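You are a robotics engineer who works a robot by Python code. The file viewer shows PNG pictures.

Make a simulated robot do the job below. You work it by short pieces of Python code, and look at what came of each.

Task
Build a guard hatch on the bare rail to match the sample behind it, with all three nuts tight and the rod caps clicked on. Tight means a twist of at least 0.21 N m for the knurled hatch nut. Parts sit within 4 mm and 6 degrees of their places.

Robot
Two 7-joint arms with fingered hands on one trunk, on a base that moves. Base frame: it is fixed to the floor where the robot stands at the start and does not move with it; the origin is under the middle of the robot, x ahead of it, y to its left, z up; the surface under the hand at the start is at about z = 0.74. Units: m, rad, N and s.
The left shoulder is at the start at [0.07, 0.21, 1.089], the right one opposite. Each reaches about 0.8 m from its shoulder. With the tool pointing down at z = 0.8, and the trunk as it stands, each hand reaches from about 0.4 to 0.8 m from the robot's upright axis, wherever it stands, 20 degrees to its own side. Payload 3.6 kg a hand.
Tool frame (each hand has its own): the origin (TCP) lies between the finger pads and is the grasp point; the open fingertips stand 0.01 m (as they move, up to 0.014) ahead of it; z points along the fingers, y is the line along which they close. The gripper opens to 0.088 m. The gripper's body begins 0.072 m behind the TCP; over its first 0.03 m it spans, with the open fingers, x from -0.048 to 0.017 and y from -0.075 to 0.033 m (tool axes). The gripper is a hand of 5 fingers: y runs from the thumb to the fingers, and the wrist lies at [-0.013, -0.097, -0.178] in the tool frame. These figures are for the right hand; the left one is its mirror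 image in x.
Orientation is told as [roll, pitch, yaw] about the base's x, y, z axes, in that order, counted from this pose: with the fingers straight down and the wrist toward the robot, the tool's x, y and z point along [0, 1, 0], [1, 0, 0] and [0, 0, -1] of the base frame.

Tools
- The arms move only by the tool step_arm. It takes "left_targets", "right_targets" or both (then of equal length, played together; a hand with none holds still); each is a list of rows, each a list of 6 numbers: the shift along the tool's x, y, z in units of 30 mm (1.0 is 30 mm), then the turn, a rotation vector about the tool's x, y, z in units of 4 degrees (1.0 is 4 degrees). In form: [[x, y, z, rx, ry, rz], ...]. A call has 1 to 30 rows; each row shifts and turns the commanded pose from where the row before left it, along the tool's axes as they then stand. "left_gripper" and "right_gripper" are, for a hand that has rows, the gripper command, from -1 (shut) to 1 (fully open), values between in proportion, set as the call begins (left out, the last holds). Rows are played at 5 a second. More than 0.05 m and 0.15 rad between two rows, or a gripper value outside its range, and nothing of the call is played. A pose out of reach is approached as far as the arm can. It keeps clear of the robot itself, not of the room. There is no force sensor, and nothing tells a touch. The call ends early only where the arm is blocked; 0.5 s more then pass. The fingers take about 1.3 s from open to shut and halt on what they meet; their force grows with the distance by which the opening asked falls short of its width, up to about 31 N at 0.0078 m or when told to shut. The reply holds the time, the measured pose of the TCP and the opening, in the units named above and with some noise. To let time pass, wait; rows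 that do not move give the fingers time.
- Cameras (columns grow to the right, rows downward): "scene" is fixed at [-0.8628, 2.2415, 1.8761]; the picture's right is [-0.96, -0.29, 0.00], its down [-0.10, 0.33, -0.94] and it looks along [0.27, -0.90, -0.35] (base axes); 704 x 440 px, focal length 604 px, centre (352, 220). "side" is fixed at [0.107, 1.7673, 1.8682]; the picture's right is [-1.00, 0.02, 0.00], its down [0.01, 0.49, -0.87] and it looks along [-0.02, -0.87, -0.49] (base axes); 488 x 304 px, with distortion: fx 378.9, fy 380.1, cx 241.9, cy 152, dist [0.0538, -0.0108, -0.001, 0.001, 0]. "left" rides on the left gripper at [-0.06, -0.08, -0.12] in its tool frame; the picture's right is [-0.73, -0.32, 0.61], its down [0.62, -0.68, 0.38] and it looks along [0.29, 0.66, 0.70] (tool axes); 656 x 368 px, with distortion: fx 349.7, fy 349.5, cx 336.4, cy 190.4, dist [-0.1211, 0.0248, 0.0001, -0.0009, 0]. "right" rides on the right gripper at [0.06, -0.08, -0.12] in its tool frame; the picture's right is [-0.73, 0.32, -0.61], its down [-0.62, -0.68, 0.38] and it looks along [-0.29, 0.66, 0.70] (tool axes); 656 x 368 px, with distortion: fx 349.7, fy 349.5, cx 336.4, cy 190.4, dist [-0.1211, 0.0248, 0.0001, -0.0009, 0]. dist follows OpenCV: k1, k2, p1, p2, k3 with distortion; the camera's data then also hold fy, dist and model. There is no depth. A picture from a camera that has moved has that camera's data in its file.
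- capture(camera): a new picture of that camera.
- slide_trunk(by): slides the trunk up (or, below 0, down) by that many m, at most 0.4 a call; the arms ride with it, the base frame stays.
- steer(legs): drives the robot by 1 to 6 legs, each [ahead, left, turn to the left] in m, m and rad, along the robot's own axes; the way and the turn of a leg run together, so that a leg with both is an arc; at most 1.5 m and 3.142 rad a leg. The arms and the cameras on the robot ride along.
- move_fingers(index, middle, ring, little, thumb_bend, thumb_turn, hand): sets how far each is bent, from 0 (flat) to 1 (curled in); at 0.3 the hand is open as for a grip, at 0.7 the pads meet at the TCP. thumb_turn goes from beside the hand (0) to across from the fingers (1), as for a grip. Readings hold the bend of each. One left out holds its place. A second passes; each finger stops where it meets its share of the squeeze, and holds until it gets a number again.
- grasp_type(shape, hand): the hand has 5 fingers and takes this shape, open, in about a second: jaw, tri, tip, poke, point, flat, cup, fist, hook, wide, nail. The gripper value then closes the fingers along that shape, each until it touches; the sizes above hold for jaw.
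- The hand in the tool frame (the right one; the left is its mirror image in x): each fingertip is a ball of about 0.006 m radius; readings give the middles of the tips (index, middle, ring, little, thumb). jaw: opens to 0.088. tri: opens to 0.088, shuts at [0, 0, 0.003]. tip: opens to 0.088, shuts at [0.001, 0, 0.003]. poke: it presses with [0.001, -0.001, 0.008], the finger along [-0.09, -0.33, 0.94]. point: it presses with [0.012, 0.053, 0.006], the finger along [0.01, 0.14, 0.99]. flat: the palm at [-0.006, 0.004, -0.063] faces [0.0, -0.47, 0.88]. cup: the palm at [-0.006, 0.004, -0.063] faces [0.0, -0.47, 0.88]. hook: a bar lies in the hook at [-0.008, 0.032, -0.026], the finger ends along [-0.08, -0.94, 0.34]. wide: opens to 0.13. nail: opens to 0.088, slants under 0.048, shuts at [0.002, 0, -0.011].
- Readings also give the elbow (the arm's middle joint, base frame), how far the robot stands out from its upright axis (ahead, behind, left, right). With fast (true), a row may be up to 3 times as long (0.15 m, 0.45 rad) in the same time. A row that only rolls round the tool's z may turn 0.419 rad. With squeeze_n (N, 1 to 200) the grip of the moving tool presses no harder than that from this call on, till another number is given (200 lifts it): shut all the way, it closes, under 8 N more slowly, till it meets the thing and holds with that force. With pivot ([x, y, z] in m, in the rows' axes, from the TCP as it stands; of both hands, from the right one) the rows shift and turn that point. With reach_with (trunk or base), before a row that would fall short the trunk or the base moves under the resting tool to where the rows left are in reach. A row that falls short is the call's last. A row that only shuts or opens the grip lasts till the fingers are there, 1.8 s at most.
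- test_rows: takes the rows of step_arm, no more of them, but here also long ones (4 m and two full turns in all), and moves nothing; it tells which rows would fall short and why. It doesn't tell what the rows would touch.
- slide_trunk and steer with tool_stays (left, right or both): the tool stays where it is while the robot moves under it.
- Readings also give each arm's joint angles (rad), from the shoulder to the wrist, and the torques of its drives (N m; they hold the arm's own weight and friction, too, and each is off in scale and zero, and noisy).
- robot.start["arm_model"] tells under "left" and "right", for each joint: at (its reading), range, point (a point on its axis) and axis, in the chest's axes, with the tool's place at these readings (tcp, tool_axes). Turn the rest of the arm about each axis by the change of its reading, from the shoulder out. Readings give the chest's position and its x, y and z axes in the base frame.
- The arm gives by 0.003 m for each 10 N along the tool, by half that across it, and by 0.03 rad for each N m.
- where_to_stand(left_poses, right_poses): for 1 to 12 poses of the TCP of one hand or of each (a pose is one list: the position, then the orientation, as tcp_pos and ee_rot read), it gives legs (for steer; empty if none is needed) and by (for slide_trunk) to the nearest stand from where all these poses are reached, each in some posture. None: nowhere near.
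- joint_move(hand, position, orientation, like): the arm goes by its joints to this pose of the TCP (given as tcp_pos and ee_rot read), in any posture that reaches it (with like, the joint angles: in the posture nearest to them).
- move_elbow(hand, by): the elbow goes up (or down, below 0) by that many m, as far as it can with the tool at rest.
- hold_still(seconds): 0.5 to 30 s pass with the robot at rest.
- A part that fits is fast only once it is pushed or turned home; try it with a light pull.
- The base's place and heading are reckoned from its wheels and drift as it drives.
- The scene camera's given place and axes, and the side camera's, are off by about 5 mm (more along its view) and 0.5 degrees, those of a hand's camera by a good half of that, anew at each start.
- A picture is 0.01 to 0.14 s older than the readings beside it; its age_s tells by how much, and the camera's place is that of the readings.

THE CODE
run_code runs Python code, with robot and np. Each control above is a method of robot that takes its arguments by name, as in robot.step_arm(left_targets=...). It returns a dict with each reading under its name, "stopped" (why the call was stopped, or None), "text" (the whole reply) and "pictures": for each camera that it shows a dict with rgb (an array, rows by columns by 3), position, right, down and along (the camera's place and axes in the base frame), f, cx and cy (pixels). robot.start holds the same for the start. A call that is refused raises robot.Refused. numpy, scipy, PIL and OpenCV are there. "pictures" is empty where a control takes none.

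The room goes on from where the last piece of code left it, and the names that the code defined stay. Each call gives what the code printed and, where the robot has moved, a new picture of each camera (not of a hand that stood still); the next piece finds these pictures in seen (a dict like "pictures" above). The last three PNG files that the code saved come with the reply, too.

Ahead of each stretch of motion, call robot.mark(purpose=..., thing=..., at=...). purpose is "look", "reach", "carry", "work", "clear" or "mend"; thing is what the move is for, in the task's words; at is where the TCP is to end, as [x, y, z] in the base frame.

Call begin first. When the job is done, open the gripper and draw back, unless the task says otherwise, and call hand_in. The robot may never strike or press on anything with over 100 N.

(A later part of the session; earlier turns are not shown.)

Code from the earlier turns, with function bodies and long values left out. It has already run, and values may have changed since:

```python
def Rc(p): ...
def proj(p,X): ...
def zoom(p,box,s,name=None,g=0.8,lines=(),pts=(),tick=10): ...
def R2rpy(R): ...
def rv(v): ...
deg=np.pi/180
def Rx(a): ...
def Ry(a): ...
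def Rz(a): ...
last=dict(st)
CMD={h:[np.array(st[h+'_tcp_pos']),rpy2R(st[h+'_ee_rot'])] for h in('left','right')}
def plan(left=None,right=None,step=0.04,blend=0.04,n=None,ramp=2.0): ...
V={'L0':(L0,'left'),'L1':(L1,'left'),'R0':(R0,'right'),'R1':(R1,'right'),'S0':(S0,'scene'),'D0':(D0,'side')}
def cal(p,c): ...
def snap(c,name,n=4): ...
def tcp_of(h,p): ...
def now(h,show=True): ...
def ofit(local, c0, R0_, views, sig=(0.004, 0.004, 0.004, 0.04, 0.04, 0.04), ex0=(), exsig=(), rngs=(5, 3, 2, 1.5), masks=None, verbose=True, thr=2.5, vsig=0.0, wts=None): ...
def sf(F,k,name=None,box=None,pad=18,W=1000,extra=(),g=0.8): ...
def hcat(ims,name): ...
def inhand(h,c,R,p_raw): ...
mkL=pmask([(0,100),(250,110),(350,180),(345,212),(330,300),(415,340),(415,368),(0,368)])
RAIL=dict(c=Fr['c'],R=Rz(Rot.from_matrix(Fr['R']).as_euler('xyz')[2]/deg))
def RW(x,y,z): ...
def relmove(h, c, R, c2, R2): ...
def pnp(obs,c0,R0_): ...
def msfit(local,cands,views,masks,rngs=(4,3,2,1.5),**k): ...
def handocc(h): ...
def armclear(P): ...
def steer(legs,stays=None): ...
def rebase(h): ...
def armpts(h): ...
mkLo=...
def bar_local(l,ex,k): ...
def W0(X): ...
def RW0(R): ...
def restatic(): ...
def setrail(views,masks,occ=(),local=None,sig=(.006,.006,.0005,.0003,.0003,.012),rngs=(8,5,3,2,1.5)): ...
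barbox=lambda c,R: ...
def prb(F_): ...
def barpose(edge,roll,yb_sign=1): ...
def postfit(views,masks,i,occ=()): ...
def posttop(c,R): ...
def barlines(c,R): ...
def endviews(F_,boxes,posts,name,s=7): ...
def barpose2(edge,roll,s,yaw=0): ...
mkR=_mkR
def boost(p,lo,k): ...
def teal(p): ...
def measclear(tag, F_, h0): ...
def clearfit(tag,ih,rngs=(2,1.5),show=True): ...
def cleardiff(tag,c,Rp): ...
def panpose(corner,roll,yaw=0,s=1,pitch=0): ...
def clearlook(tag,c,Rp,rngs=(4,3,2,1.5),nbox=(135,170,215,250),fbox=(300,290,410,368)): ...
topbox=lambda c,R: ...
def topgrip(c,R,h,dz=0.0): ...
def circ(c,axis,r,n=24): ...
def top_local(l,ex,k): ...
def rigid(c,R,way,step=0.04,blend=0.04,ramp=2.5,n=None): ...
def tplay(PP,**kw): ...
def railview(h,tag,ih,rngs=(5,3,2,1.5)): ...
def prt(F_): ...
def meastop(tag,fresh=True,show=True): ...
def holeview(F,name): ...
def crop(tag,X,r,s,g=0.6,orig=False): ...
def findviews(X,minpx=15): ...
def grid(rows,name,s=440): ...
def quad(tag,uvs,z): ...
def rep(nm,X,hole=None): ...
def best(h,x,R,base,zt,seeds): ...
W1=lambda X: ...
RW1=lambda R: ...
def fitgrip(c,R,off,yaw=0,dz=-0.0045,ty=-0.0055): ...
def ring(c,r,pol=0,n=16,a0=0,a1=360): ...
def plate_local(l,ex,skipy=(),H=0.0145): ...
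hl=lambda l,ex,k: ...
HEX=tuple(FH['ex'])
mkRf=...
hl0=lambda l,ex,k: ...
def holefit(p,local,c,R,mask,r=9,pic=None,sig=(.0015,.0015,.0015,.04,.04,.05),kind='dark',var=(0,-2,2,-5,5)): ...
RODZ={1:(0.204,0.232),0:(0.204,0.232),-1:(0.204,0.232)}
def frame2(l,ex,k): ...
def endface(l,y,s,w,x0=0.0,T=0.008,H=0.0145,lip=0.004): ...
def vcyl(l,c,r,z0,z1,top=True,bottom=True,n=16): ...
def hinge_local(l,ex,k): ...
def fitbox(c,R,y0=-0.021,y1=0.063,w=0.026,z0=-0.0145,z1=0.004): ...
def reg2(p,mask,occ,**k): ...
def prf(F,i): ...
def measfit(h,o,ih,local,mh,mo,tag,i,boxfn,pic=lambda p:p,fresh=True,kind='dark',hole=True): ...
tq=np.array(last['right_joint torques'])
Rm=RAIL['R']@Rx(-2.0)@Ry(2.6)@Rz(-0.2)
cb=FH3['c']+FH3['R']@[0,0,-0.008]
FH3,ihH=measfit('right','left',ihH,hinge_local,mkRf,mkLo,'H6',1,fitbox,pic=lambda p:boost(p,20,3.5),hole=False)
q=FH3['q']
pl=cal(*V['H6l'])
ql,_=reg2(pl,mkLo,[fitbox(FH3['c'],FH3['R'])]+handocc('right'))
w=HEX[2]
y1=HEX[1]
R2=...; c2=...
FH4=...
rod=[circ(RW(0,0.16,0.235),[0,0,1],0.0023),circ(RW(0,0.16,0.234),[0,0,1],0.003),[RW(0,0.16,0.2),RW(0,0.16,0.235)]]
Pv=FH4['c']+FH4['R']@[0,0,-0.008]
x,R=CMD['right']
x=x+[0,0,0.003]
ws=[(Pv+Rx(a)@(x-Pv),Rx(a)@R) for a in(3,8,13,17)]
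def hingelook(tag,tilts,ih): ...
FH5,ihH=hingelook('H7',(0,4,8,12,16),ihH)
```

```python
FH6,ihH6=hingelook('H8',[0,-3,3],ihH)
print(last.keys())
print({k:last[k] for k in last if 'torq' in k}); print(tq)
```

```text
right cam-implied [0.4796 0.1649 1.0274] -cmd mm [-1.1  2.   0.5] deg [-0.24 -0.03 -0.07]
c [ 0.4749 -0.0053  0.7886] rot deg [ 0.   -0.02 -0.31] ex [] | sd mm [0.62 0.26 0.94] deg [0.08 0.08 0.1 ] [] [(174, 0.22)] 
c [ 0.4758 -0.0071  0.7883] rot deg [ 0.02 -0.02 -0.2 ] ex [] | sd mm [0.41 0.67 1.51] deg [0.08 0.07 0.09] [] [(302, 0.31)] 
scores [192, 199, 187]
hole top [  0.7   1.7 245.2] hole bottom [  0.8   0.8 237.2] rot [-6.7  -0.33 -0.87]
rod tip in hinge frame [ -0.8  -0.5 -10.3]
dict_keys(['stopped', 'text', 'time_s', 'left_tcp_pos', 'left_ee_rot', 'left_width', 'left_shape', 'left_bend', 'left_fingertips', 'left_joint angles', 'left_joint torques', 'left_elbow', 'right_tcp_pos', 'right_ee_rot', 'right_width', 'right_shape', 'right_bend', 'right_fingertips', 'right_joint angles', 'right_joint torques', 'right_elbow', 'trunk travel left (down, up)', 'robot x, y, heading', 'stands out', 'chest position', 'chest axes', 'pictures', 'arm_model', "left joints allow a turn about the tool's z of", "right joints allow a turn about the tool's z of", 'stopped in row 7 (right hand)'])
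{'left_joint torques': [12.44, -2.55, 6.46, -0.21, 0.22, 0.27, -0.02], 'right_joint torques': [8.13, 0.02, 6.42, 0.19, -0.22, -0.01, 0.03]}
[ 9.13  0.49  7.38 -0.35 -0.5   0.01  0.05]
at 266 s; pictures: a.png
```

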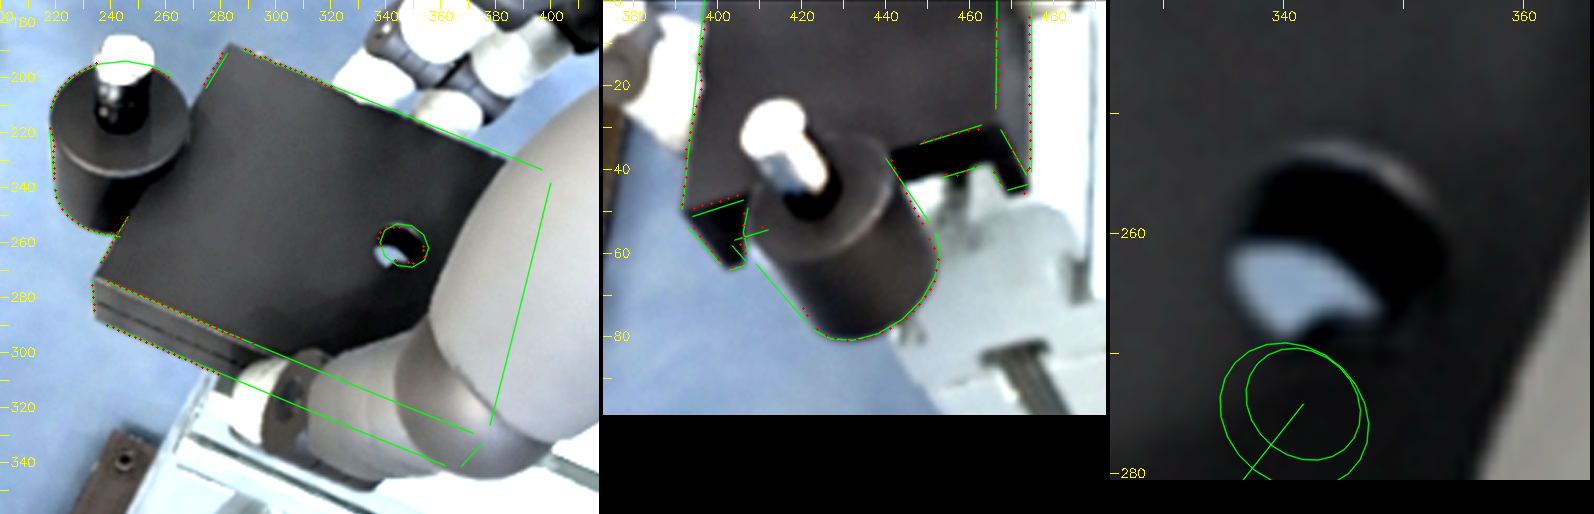

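```python
F=FH6
robot.mark(purpose='carry',thing='black hinge',at=[0.478,0.162,0.99])
c2=RW(0.0008,0.16-0.0005,0.2432); R2=RAIL['R']@Rx(0.0)
tg=relmove('right',F['c'],F['R'],c2,R2); print(tg[0],np.round(np.array(R2rpy(tg[1]))/deg,1))
tplay(plan(right=[tg],n=4))
print(last['right_joint torques'])
FH7,ihH=hingelook('H9',[0,-3,3],ihH6)
```

```text
[0.4807 0.1615 1.026 ] [27.8 -1.6 -0.9]
t 266.7 chest [-0.0111, 0.0008, 1.2729]
right pos [0.4798 0.1605 1.0277] rpy [27.4 -1.7 -0.6] w 0.0414 | meas-cmd mm [-0.9 -1.   1.7] deg [-0.39 -0.08  0.26] q [1.456, 0.117, -1.754, 1.721, 0.62, -1.112, 2.059] elb [0.3622, -0.2192, 1.2329]
[7.65, 0.02, 5.65, 0.15, 0.07, -0.13, -0.04]
right cam-implied [0.4779 0.1603 1.0274] -cmd mm [-2.7 -1.1  1.5] deg [-0.46 -0.09  0.16]
c [ 0.4739 -0.0086  0.7891] rot deg [ 0.01 -0.02 -0.31] ex [] | sd mm [0.64 0.28 1.02] deg [0.08 0.08 0.1 ] [] [(154, 0.21)] 
c [ 0.4758 -0.0071  0.7885] rot deg [ 0.02 -0.02 -0.19] ex [] | sd mm [0.41 0.66 1.47] deg [0.08 0.07 0.09] [] [(304, 0.27)] 
scores [183, 185, 184]
hole top [ -0.2   0.9 245. ] hole bottom [ -0.3   0.1 237.1] rot [-5.13  0.5  -1.07]
rod tip in hinge frame [  0.3   0.  -10.1]
at 267 s; pictures: scene, right, side, a.png
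```

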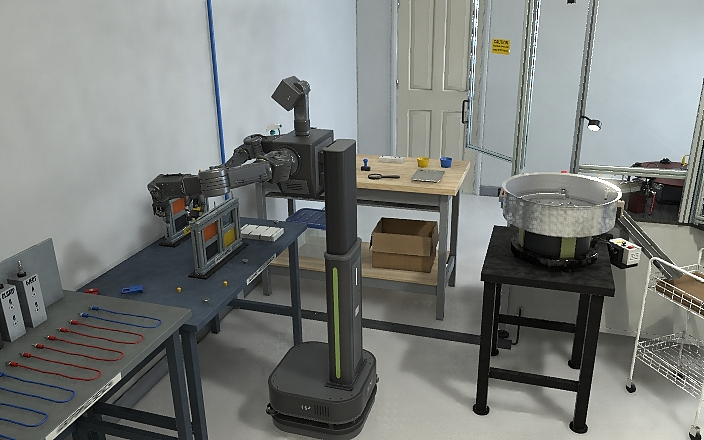

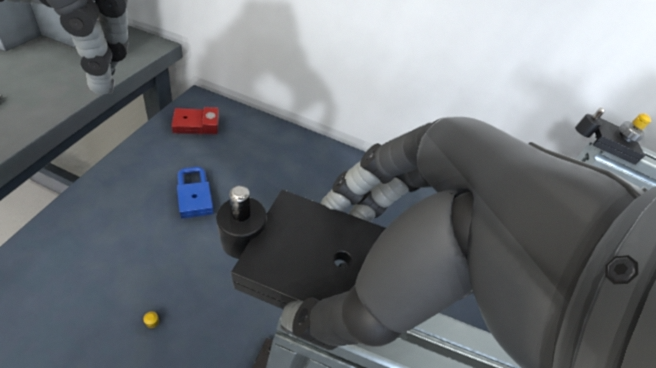

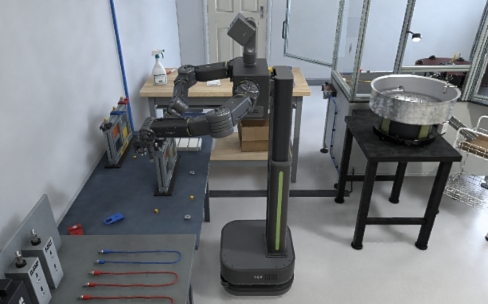

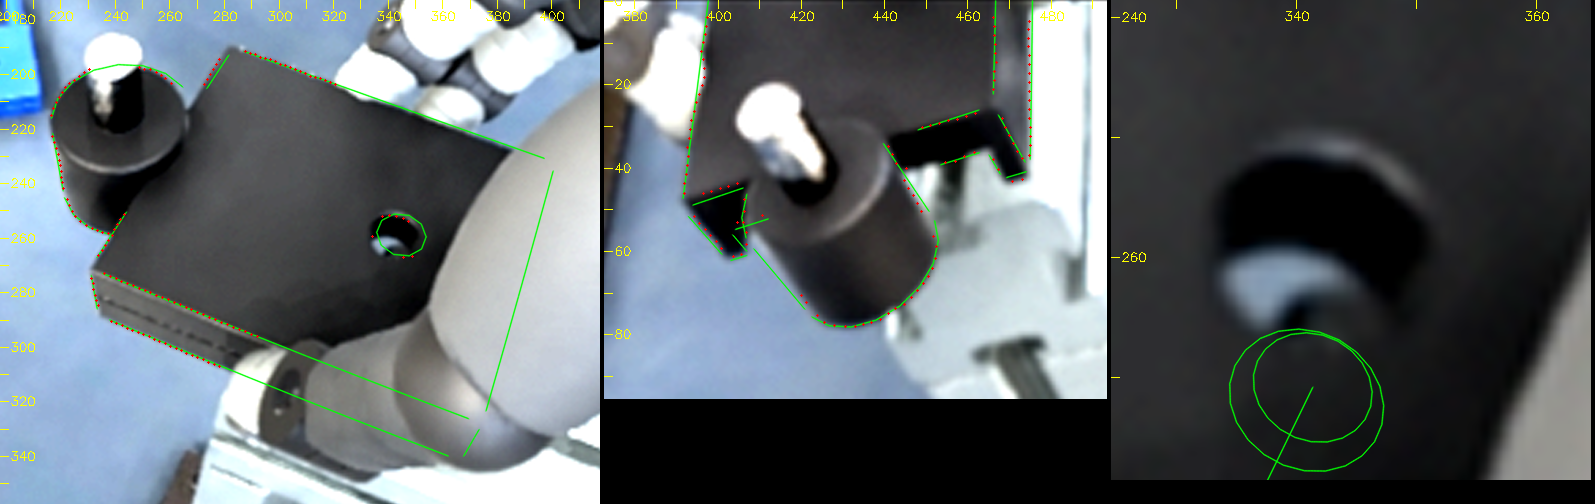

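```python
p=snap('right','H10r',n=32); pl=snap('left','H10l',n=16)
F=FH7; q=F['views'][0]
uv=proj(q,F['c'])[0]; b=(uv[0]-16,uv[1]-14,uv[0]+16,uv[1]+18)
import inspect; print(RODZ)
print([k for k in V if k.startswith('H')])
hcat([zoom(boost(p,0,4),b,20,g=1.0),zoom(boost(p,0,2),b,20,g=1.0)],'a.png')
from PIL import Image
Image.fromarray(np.clip(pl['rgb'],0,255).astype(np.uint8)).resize((1312,736)).save('b.png')
```

```text
{1: (0.204, 0.232), 0: (0.204, 0.232), -1: (0.204, 0.232)}
['H1r', 'H1l', 'H2r', 'H3r', 'H3l', 'H4r', 'H4l', 'H5r', 'H5l', 'H6r', 'H6l', 'H7r', 'H7l', 'H8r', 'H8l', 'H9r', 'H9l', 'H10r', 'H10l']
at 267 s; pictures: a.png, b.png
```

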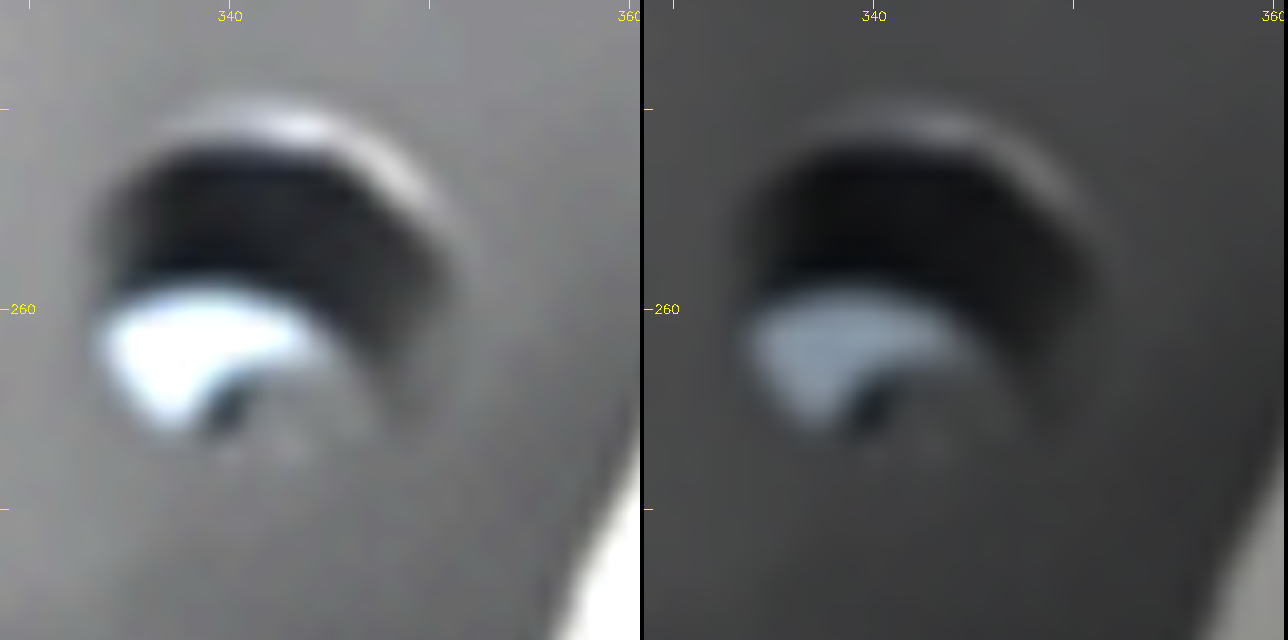

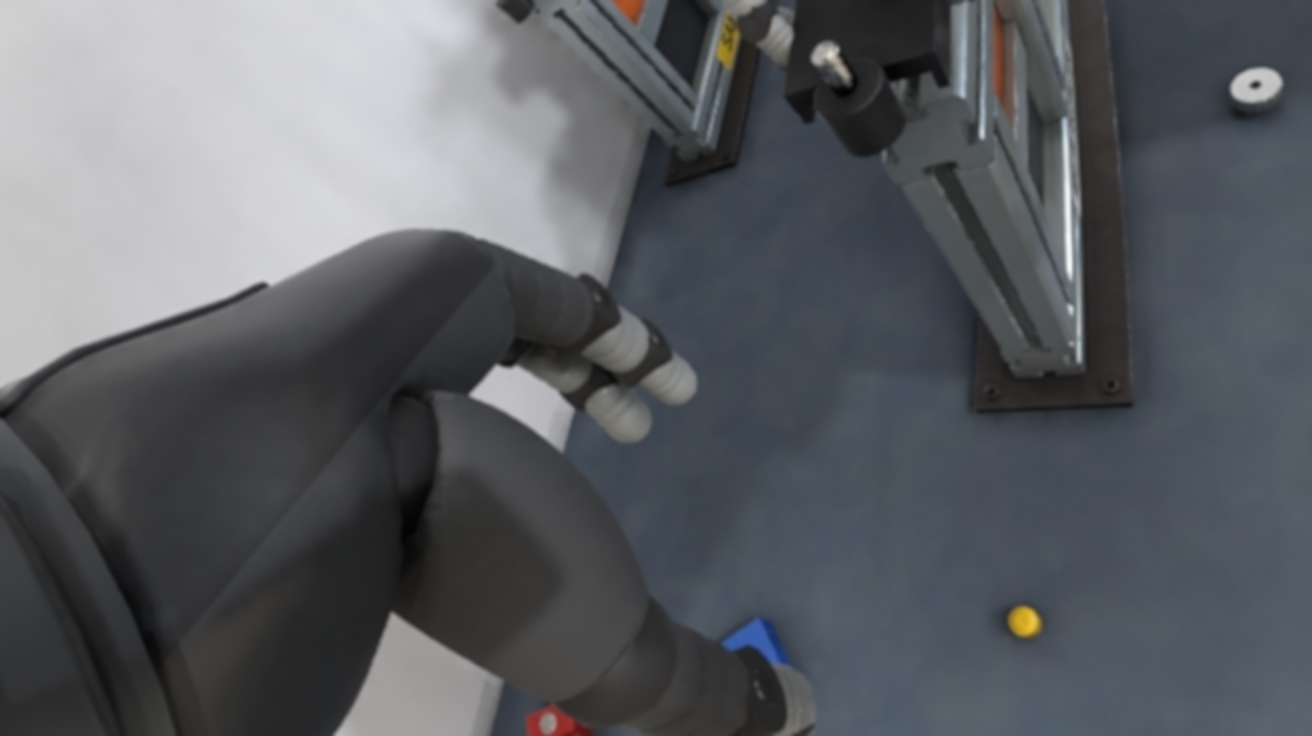

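```python
print([k for k in V][-40:])
ims=[]
for tag,mk in [('H1r',mkRf),('H1l',mkLo),('H2r',mkRf),('H3l',mkLo),('H5l',mkLo),('H10l',mkLo)]:
    p=cal(*V[tag])
    try:
        q,_=reg2(p,mk,[])
    except Exception as e:
        print(tag,e); continue
    for i in (1,0):
        uv=proj(q,RW(0,0.16*i,0.225))[0]
        if 0<uv[0]<656 and -10<uv[1]<368:
            L=[np.array([RW(0.003*np.cos(a),0.16*i+0.003*np.sin(a),z) for a in np.linspace(0,2*np.pi,17)]) for z in (0.235,0.2008)]
            ims.append(zoom(q,(uv[0]-25,uv[1]-30,uv[0]+25,uv[1]+45),7,g=0.8,lines=L)); print(tag,i,uv)
hcat(ims,'a.png')
```

```text
['R19', 'L17', 'R20', 'L18', 'R21', 't0l', 't0r', 't1l', 't1r', 't2l', 't2r', 't3l', 't3r', 't4l', 't4r', 't5l', 't5r', 't6l', 't6r', 'S2', 'D2', 'H1r', 'H1l', 'H2r', 'H3r', 'H3l', 'H4r', 'H4l', 'H5r', 'H5l', 'H6r', 'H6l', 'H7r', 'H7l', 'H8r', 'H8l', 'H9r', 'H9l', 'H10r', 'H10l']
c [ 0.4734 -0.0087  0.792 ] rot deg [-0.05 -0.02 -0.35] ex [] | sd mm [0.96 0.18 0.72] deg [0.08 0.09 0.11] [] [(312, 0.38)] 
c [ 0.4763 -0.0063  0.7885] rot deg [ 0.03 -0.03 -0.19] ex [] | sd mm [0.31 0.42 0.72] deg [0.07 0.06 0.09] [] [(397, 0.3)] 
H1l 1 [442.1797  10.0933]
c [ 0.478  -0.0072  0.7884] rot deg [-0.    0.   -0.29] ex [] | sd mm [0.93 0.11 0.5 ] deg [0.08 0.09 0.11] [] [(273, 0.25)] 
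c [ 0.4764 -0.0063  0.7886] rot deg [ 0.03 -0.04 -0.2 ] ex [] | sd mm [0.32 0.46 0.83] deg [0.08 0.06 0.09] [] [(369, 0.32)] 
H3l 1 [442.1978   9.5584]
c [ 0.4756 -0.0068  0.7893] rot deg [ 0.04 -0.03 -0.21] ex [] | sd mm [0.33 0.49 0.93] deg [0.08 0.07 0.09] [] [(341, 0.3)] 
H5l 1 [442.3941   9.4592]
c [ 0.4756 -0.0068  0.7892] rot deg [ 0.03 -0.02 -0.21] ex [] | sd mm [0.36 0.54 1.11] deg [0.08 0.07 0.09] [] [(323, 0.28)] 
H10l 1 [441.7535  10.141 ]
at 267 s; pictures: a.png
```

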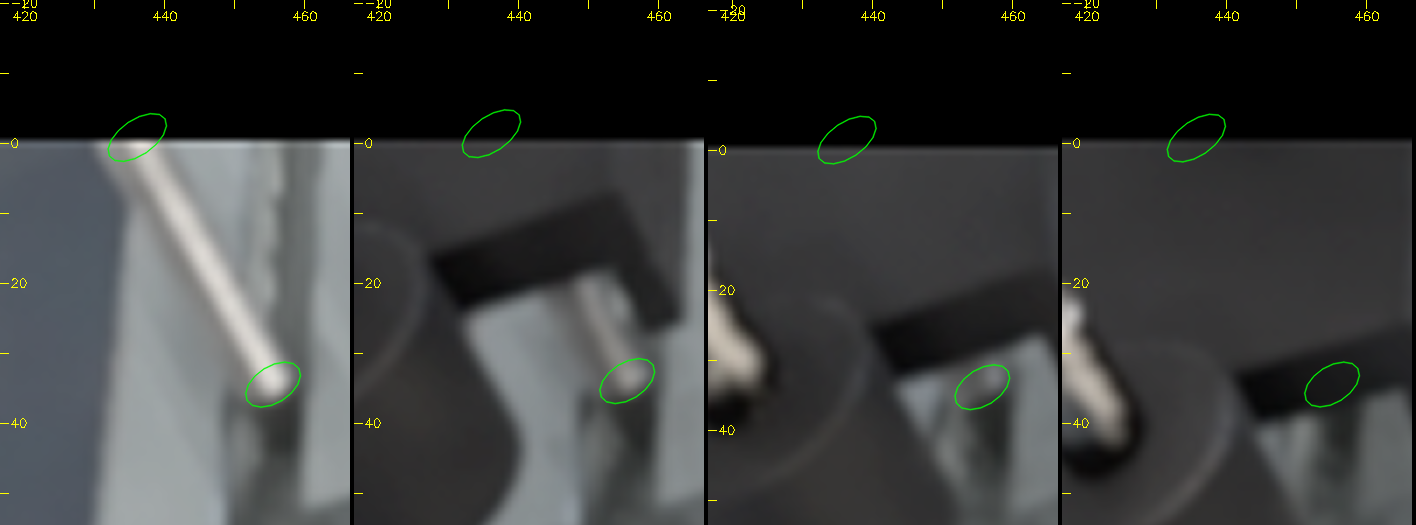

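```python
ims=[]
for tag,mk in [('t5l',mkL),('t5r',mkR),('t6l',mkL),('t6r',mkR),('H1r',mkRf),('H2r',mkRf)]:
    p=cal(*V[tag])
    im=p['rgb'].copy()
    ims.append(im)
Image.fromarray(np.vstack([np.hstack(ims[i:i+2]) for i in (0,2,4)])).save('a.png')
```

```text
at 267 s; pictures: a.png
```

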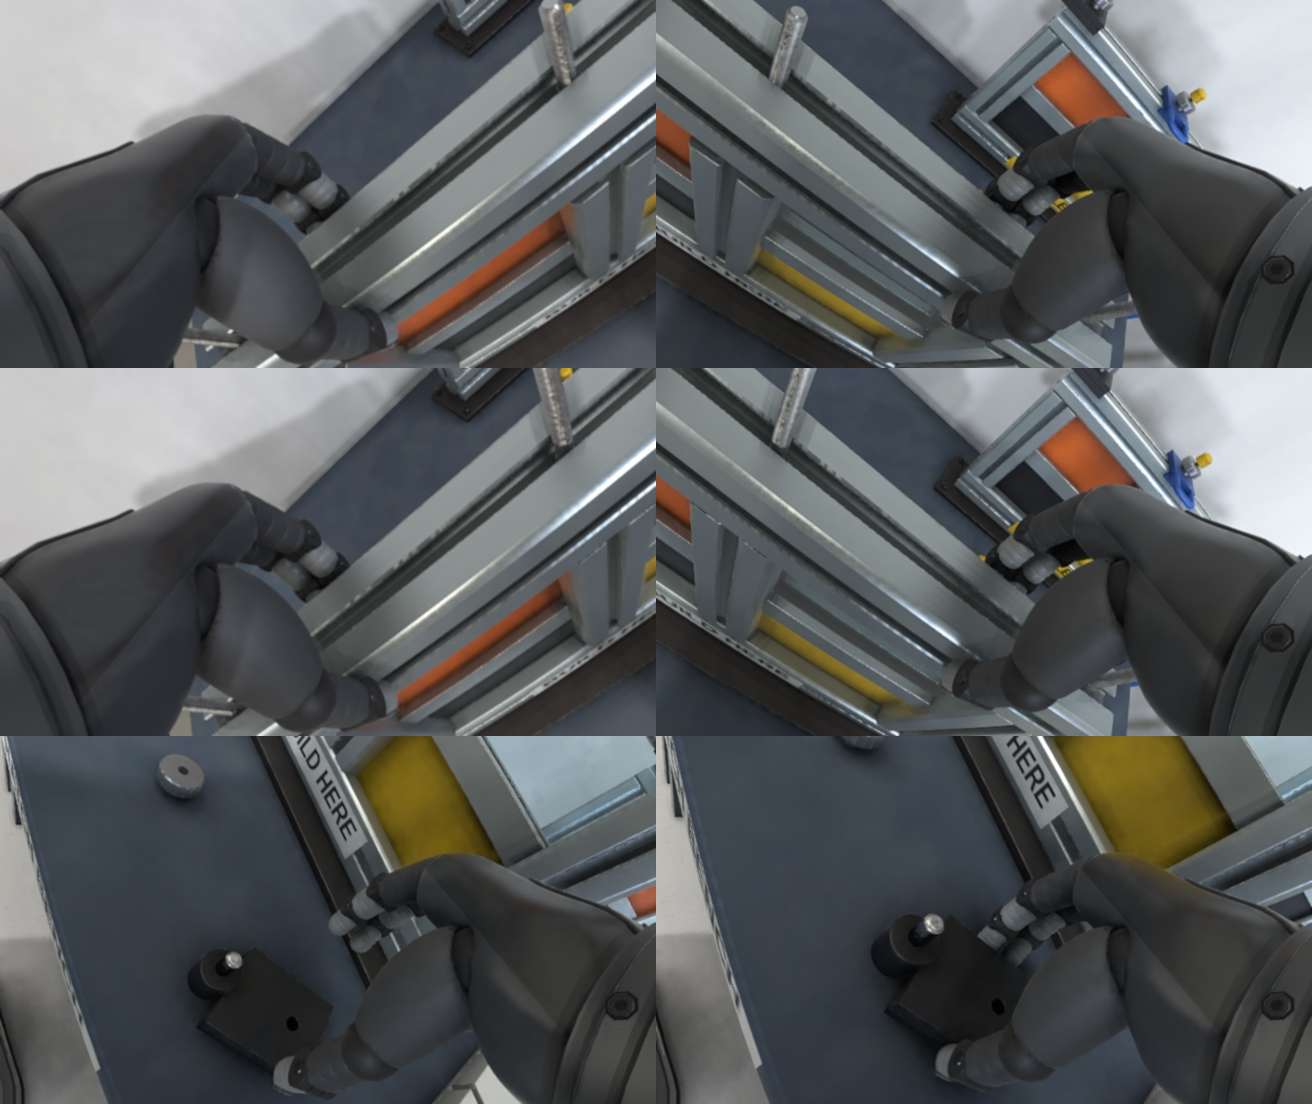

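```python
p=cal(*V['H10r']); x,R=tcp_of('right',V['H10r'][0]); c,Rf=x+R@ihH[0],R@ihH[1]
uv=proj(p,c)[0]; b=(uv[0]-16,uv[1]-14,uv[0]+16,uv[1]+18)
def cr(c,R,o,r): return np.array([c+R@(np.array(o)+[r*np.cos(a),r*np.sin(a),0]) for a in np.linspace(0,2*np.pi,25)])
ims=[]
for o in [(0,0),(-0.0005,-0.002),(0,-0.0015)]:
    L=[cr(c,Rf,(0,0,0),0.0039),cr(c,Rf,(0,0,-0.008),0.0039),(cr(c,Rf,(o[0],o[1],-0.008),0.003),(255,0,0)),(cr(c,Rf,(0,0,-0.0007),0.0033),(255,255,0)),(cr(c,Rf,(0,0,-0.0073),0.0033),(255,255,0))]
    ims.append(zoom(boost(p,0,3),b,16,g=1.0,lines=L))
hcat(ims,'a.png')
p5=cal(*V['t5r']); p5l=cal(*V['t5l'])
hcat([zoom(p5,(115,0,165,60),10),zoom(p5l,(530,0,580,60),10)],'b.png')
```

```text
at 267 s; pictures: a.png, b.png
```

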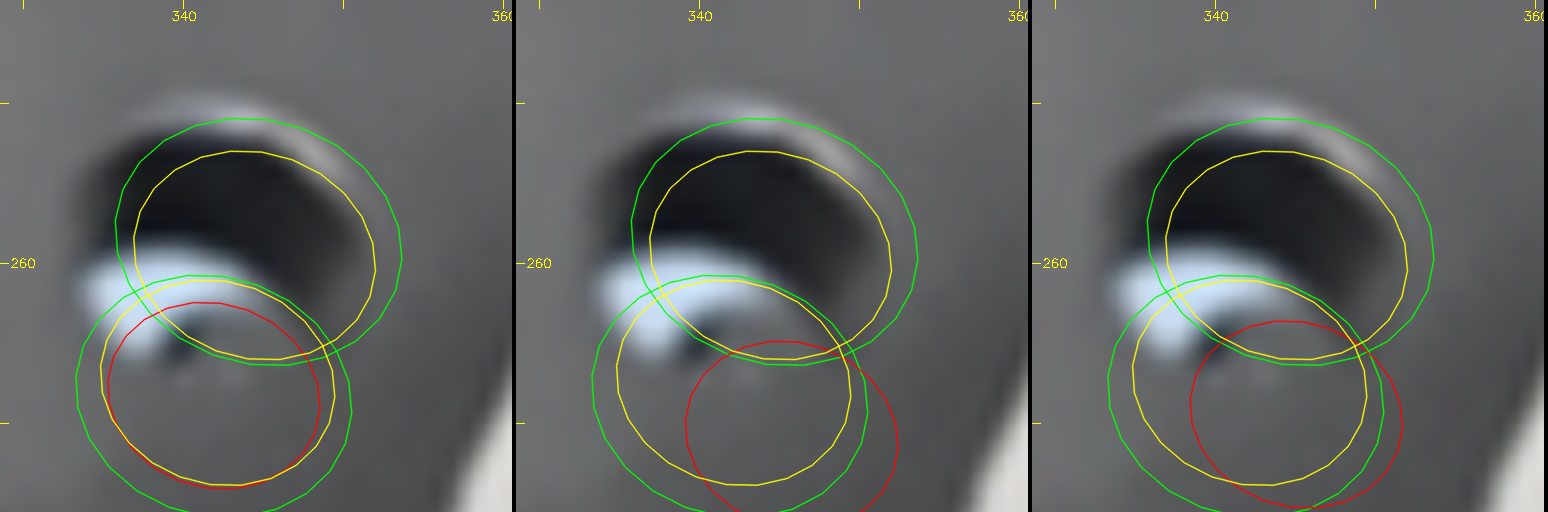

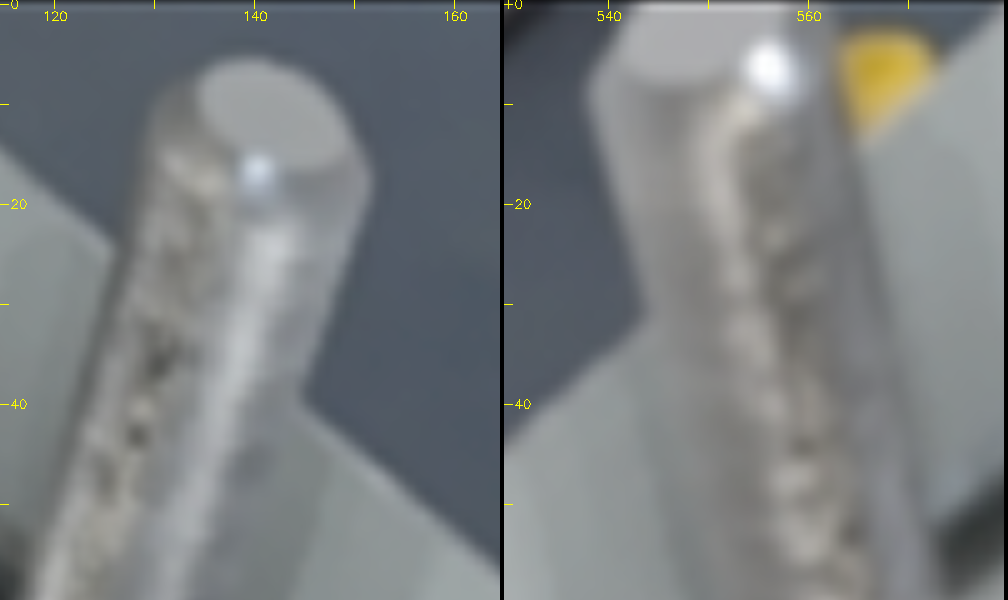

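```python
robot.mark(purpose='mend',thing='black hinge',at=[0.4807,0.159,1.024])
x0,R0c=CMD['right']
PP={'right':[(x0+[0,0,0.0025],R0c),(x0+[0.0002,-0.0024,0.0028],R0c),(x0+[0.0002,-0.0026,0.001],R0c),(x0+[0.0002,-0.0026,-0.001],R0c)]}
tplay(PP); print(last['right_joint torques'])
FH8,ihH=hingelook('H11',[0,-3,3],ihH)
```

```text
t 268.0 chest [-0.0096, 0.0012, 1.2733]
right pos [0.4797 0.1574 1.0244] rpy [27.6 -1.7 -0.7] w 0.0412 | meas-cmd mm [-1.2 -1.5 -0.6] deg [-0.27 -0.08  0.15] q [1.45, 0.127, -1.754, 1.726, 0.614, -1.108, 2.059] elb [0.3578, -0.2243, 1.2283]
[8.81, 0.36, 7.3, 0.48, -0.5, -0.06, 0.04]
right cam-implied [0.4807 0.1576 1.0253] -cmd mm [-0.2 -1.3  0.4] deg [-0.4   0.02  0.09]
c [ 0.4756 -0.0089  0.7891] rot deg [ 0.02 -0.01 -0.34] ex [] | sd mm [0.63 0.29 1.  ] deg [0.08 0.08 0.1 ] [] [(161, 0.25)] 
c [ 0.4756 -0.0068  0.7891] rot deg [ 0.03 -0.02 -0.21] ex [] | sd mm [0.39 0.64 1.41] deg [0.08 0.07 0.09] [] [(304, 0.27)] 
scores [176, 175, 181]
hole top [  0.8  -3.1 241.2] hole bottom [  0.8  -2.5 233.2] rot [ 4.26  0.44 -0.12]
rod tip in hinge frame [-0.8  2.6 -6.4]
at 268 s; pictures: scene, side, a.png
```

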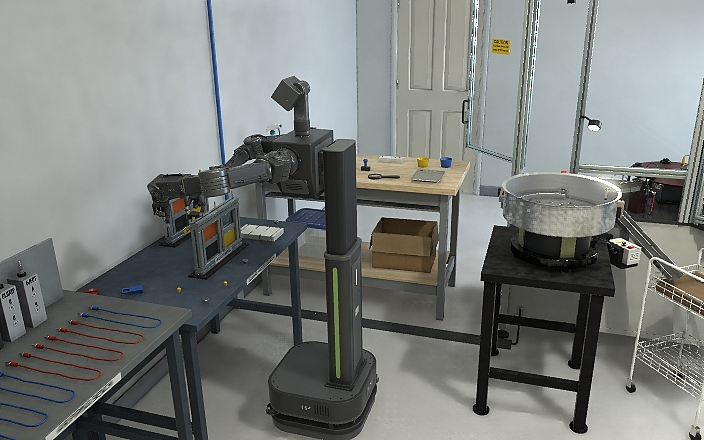

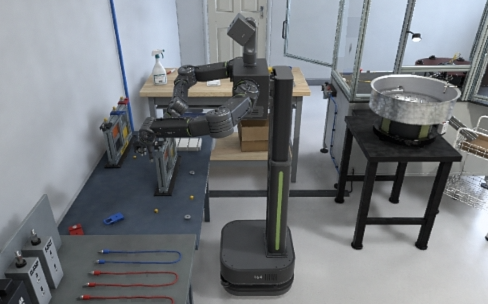

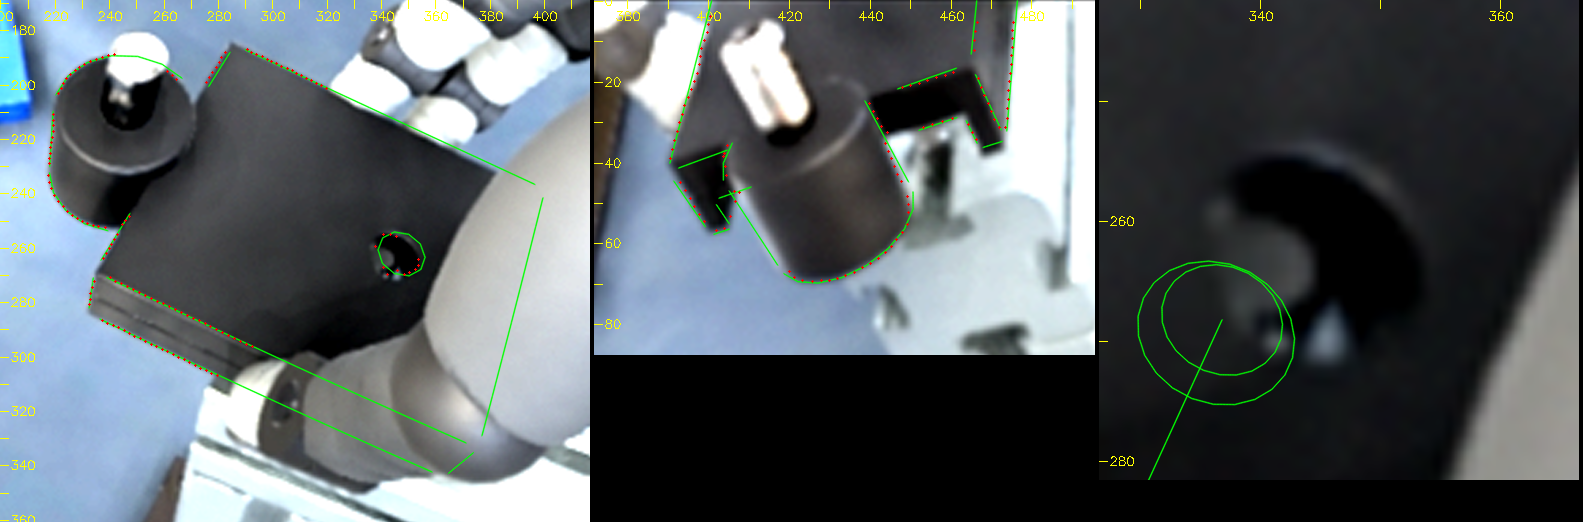

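```python
robot.mark(purpose='carry',thing='black hinge',at=[0.480,0.160,0.993])
F=FH8
tg=relmove('right',F['c'],F['R'],RW(0.0008,0.16-0.0018,0.228),RAIL['R']@Rx(0.5)); print(tg[0]-CMD['right'][0],np.round(np.array(R2rpy(tg[1]))/deg,1))
tplay(plan(right=[tg],n=5)); print(last['right_joint torques'])
FH9,ihH=hingelook('H12',[0,-3,3],ihH)
```

```text
[-0.      0.0009 -0.0138] [24.1 -2.  -0.6]
t 269.3 chest [-0.0096, 0.0011, 1.2733]
right pos [0.4812 0.1601 1.0102] rpy [23.9 -2.2 -0.6] w 0.0412 | meas-cmd mm [ 0.3  0.3 -1. ] deg [-0.12 -0.13  0.07] q [1.44, 0.087, -1.778, 1.682, 0.614, -1.134, 2.033] elb [0.3625, -0.2134, 1.2263]
[8.97, -0.94, 7.78, 0.2, -0.6, 0.13, 0.11]
right cam-implied [0.4813 0.1599 1.0088] -cmd mm [ 0.5  0.1 -2.4] deg [-0.01 -0.09  0.03]
c [ 0.4755 -0.0077  0.7879] rot deg [ 0.04 -0.02 -0.34] ex [] | sd mm [0.57 0.23 0.8 ] deg [0.07 0.08 0.1 ] [] [(187, 0.2)] 
c [ 0.4759 -0.0072  0.7882] rot deg [ 0.02 -0.02 -0.18] ex [] | sd mm [0.41 0.68 1.53] deg [0.08 0.07 0.09] [] [(284, 0.27)] 
scores [195, 195, 196]
hole top [  1.9  -1.9 225.5] hole bottom [  1.9  -1.6 217.5] rot [ 2.57 -0.21  0.33]
rod tip in hinge frame [-1.8  2.4  9.4]
at 269 s; pictures: scene, right, side, a.png
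```

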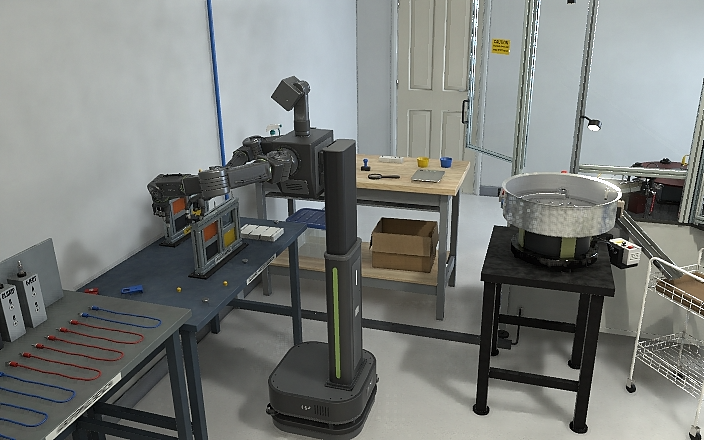

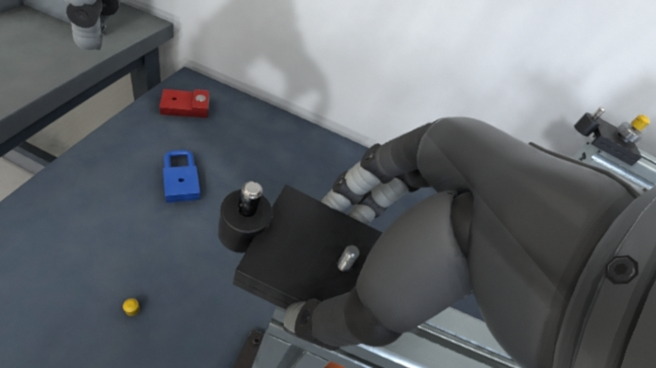

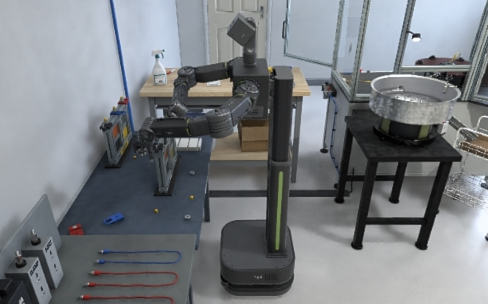

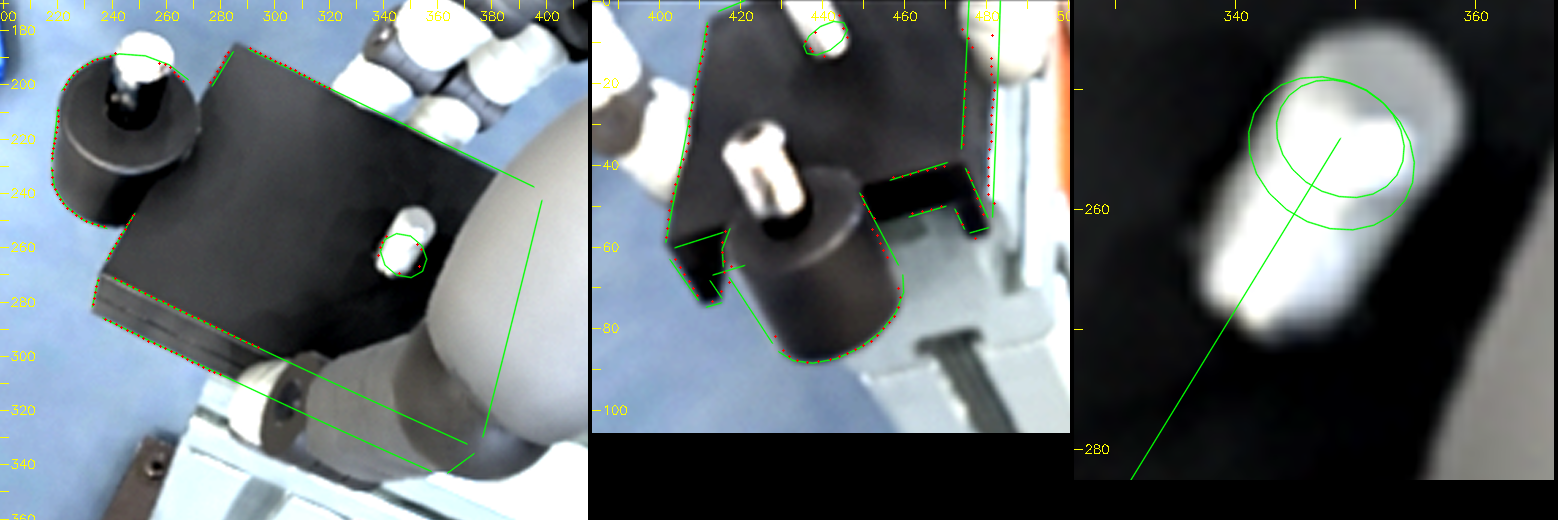

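```python
F=FH9
tg=relmove('right',F['c'],F['R'],RW(0.0008,0.16-0.0012,0.2108),RAIL['R']@Rx(1.0)); print(tg[0]-CMD['right'][0],np.round(np.array(R2rpy(tg[1]))/deg,1))
tplay(plan(right=[tg],n=6)); print(last['right_joint torques'])
FH10,ihH=hingelook('H13',[0,-3,3],ihH)
```

```text
[-0.001   0.0006 -0.015 ] [22.5 -1.9 -0.9]
t 270.7 chest [-0.0101, 0.0023, 1.2692]
right pos [0.4793 0.1593 0.9957] rpy [22.5 -1.9 -0.7] w 0.0412 | meas-cmd mm [-0.5 -1.2 -0.5] deg [ 0.02 -0.04  0.18] q [1.447, 0.066, -1.81, 1.665, 0.625, -1.138, 2.042] elb [0.3607, -0.205, 1.2252]
[8.67, -0.46, 7.39, 0.84, -0.41, 0.16, 0.06]
right cam-implied [0.4796 0.1605 0.9972] -cmd mm [-0.3 -0.   1. ] deg [ 0.03 -0.05  0.09]
c [ 0.476  -0.0074  0.7879] rot deg [ 0.1  -0.02 -0.32] ex [] | sd mm [0.57 0.25 0.82] deg [0.07 0.08 0.11] [] [(207, 0.37)] 
c [ 0.4757 -0.007   0.7886] rot deg [ 0.01  0.   -0.19] ex [] | sd mm [0.41 0.72 1.66] deg [0.08 0.07 0.09] [] [(271, 0.33)] 
scores [170, 172, 172]
hole top [  0.2  -1.2 212.9] hole bottom [  0.2  -1.  204.9] rot [1.25 0.2  0.68]
rod tip in hinge frame [-0.3  1.6 22.1]
at 271 s; pictures: scene, right, side, a.png
```

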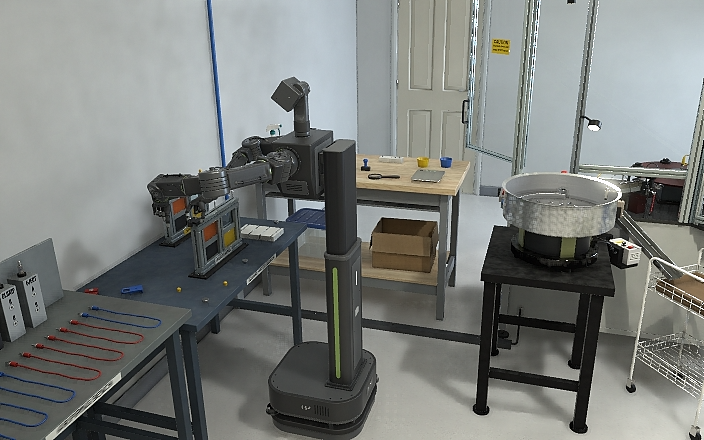

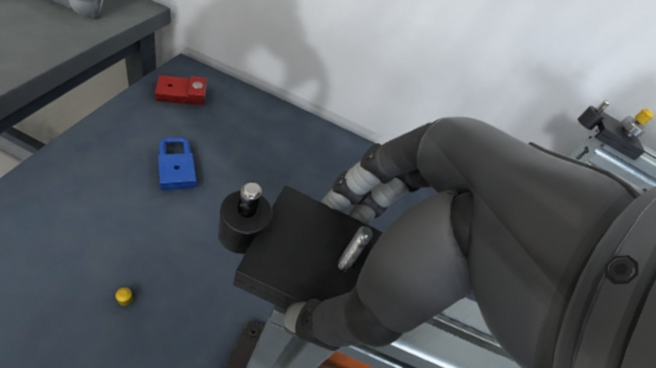

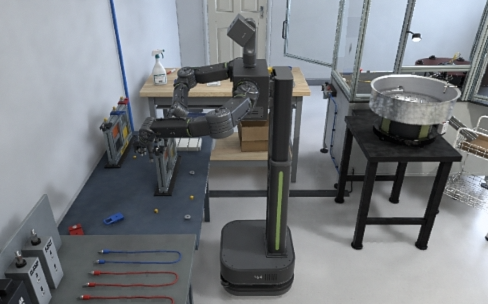

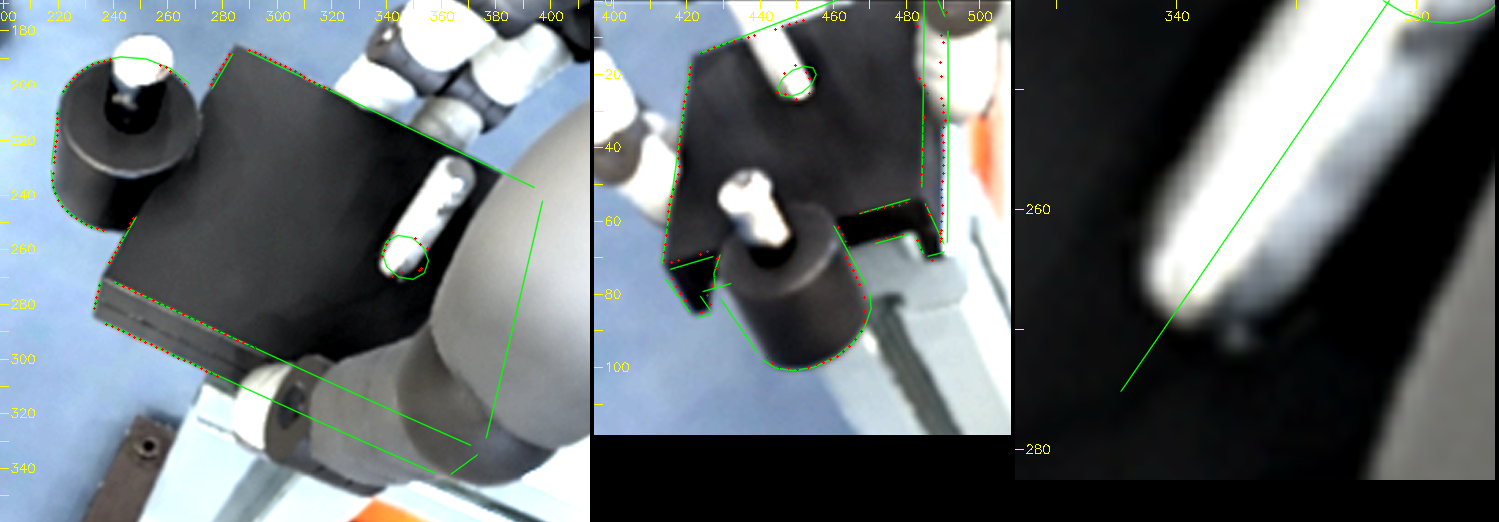

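```python
x0,R0c=CMD['right']
tplay(plan(right=[(x0+[0,0,-0.004],Rx(-0.7)@R0c)],n=2)); print(last['right_joint torques'])
FH11,ihH=hingelook('H14',[0,-3,3],ihH)
```

```text
t 271.4 chest [-0.0103, 0.002, 1.2693]
right pos [0.479  0.1586 0.9944] rpy [21.9 -2.  -0.7] w 0.0411 | meas-cmd mm [-0.8 -1.9  2.2] deg [ 0.15 -0.14  0.17] q [1.442, 0.059, -1.815, 1.656, 0.621, -1.141, 2.039] elb [0.3572, -0.2026, 1.2245]
[7.43, -1.52, 5.96, 0.93, 0.15, 0.33, -0.04]
right cam-implied [0.4788 0.1603 0.9926] -cmd mm [-1.  -0.2  0.4] deg [ 0.16 -0.18  0.19]
c [ 0.476  -0.0077  0.7863] rot deg [ 0.1  -0.02 -0.32] ex [] | sd mm [0.53 0.25 0.72] deg [0.06 0.08 0.11] [] [(197, 0.27)] 
c [ 0.4758 -0.0073  0.7882] rot deg [ 0.01 -0.   -0.18] ex [] | sd mm [0.41 0.72 1.68] deg [0.08 0.07 0.1 ] [] [(265, 0.32)] 
scores [187, 187, 187]
hole top [  0.4  -0.8 210. ] hole bottom [  0.3  -0.8 202. ] rot [-0.47  1.04  0.6 ]
rod tip in hinge frame [-0.9  0.6 25. ]
at 271 s; pictures: scene, right, side, a.png
```

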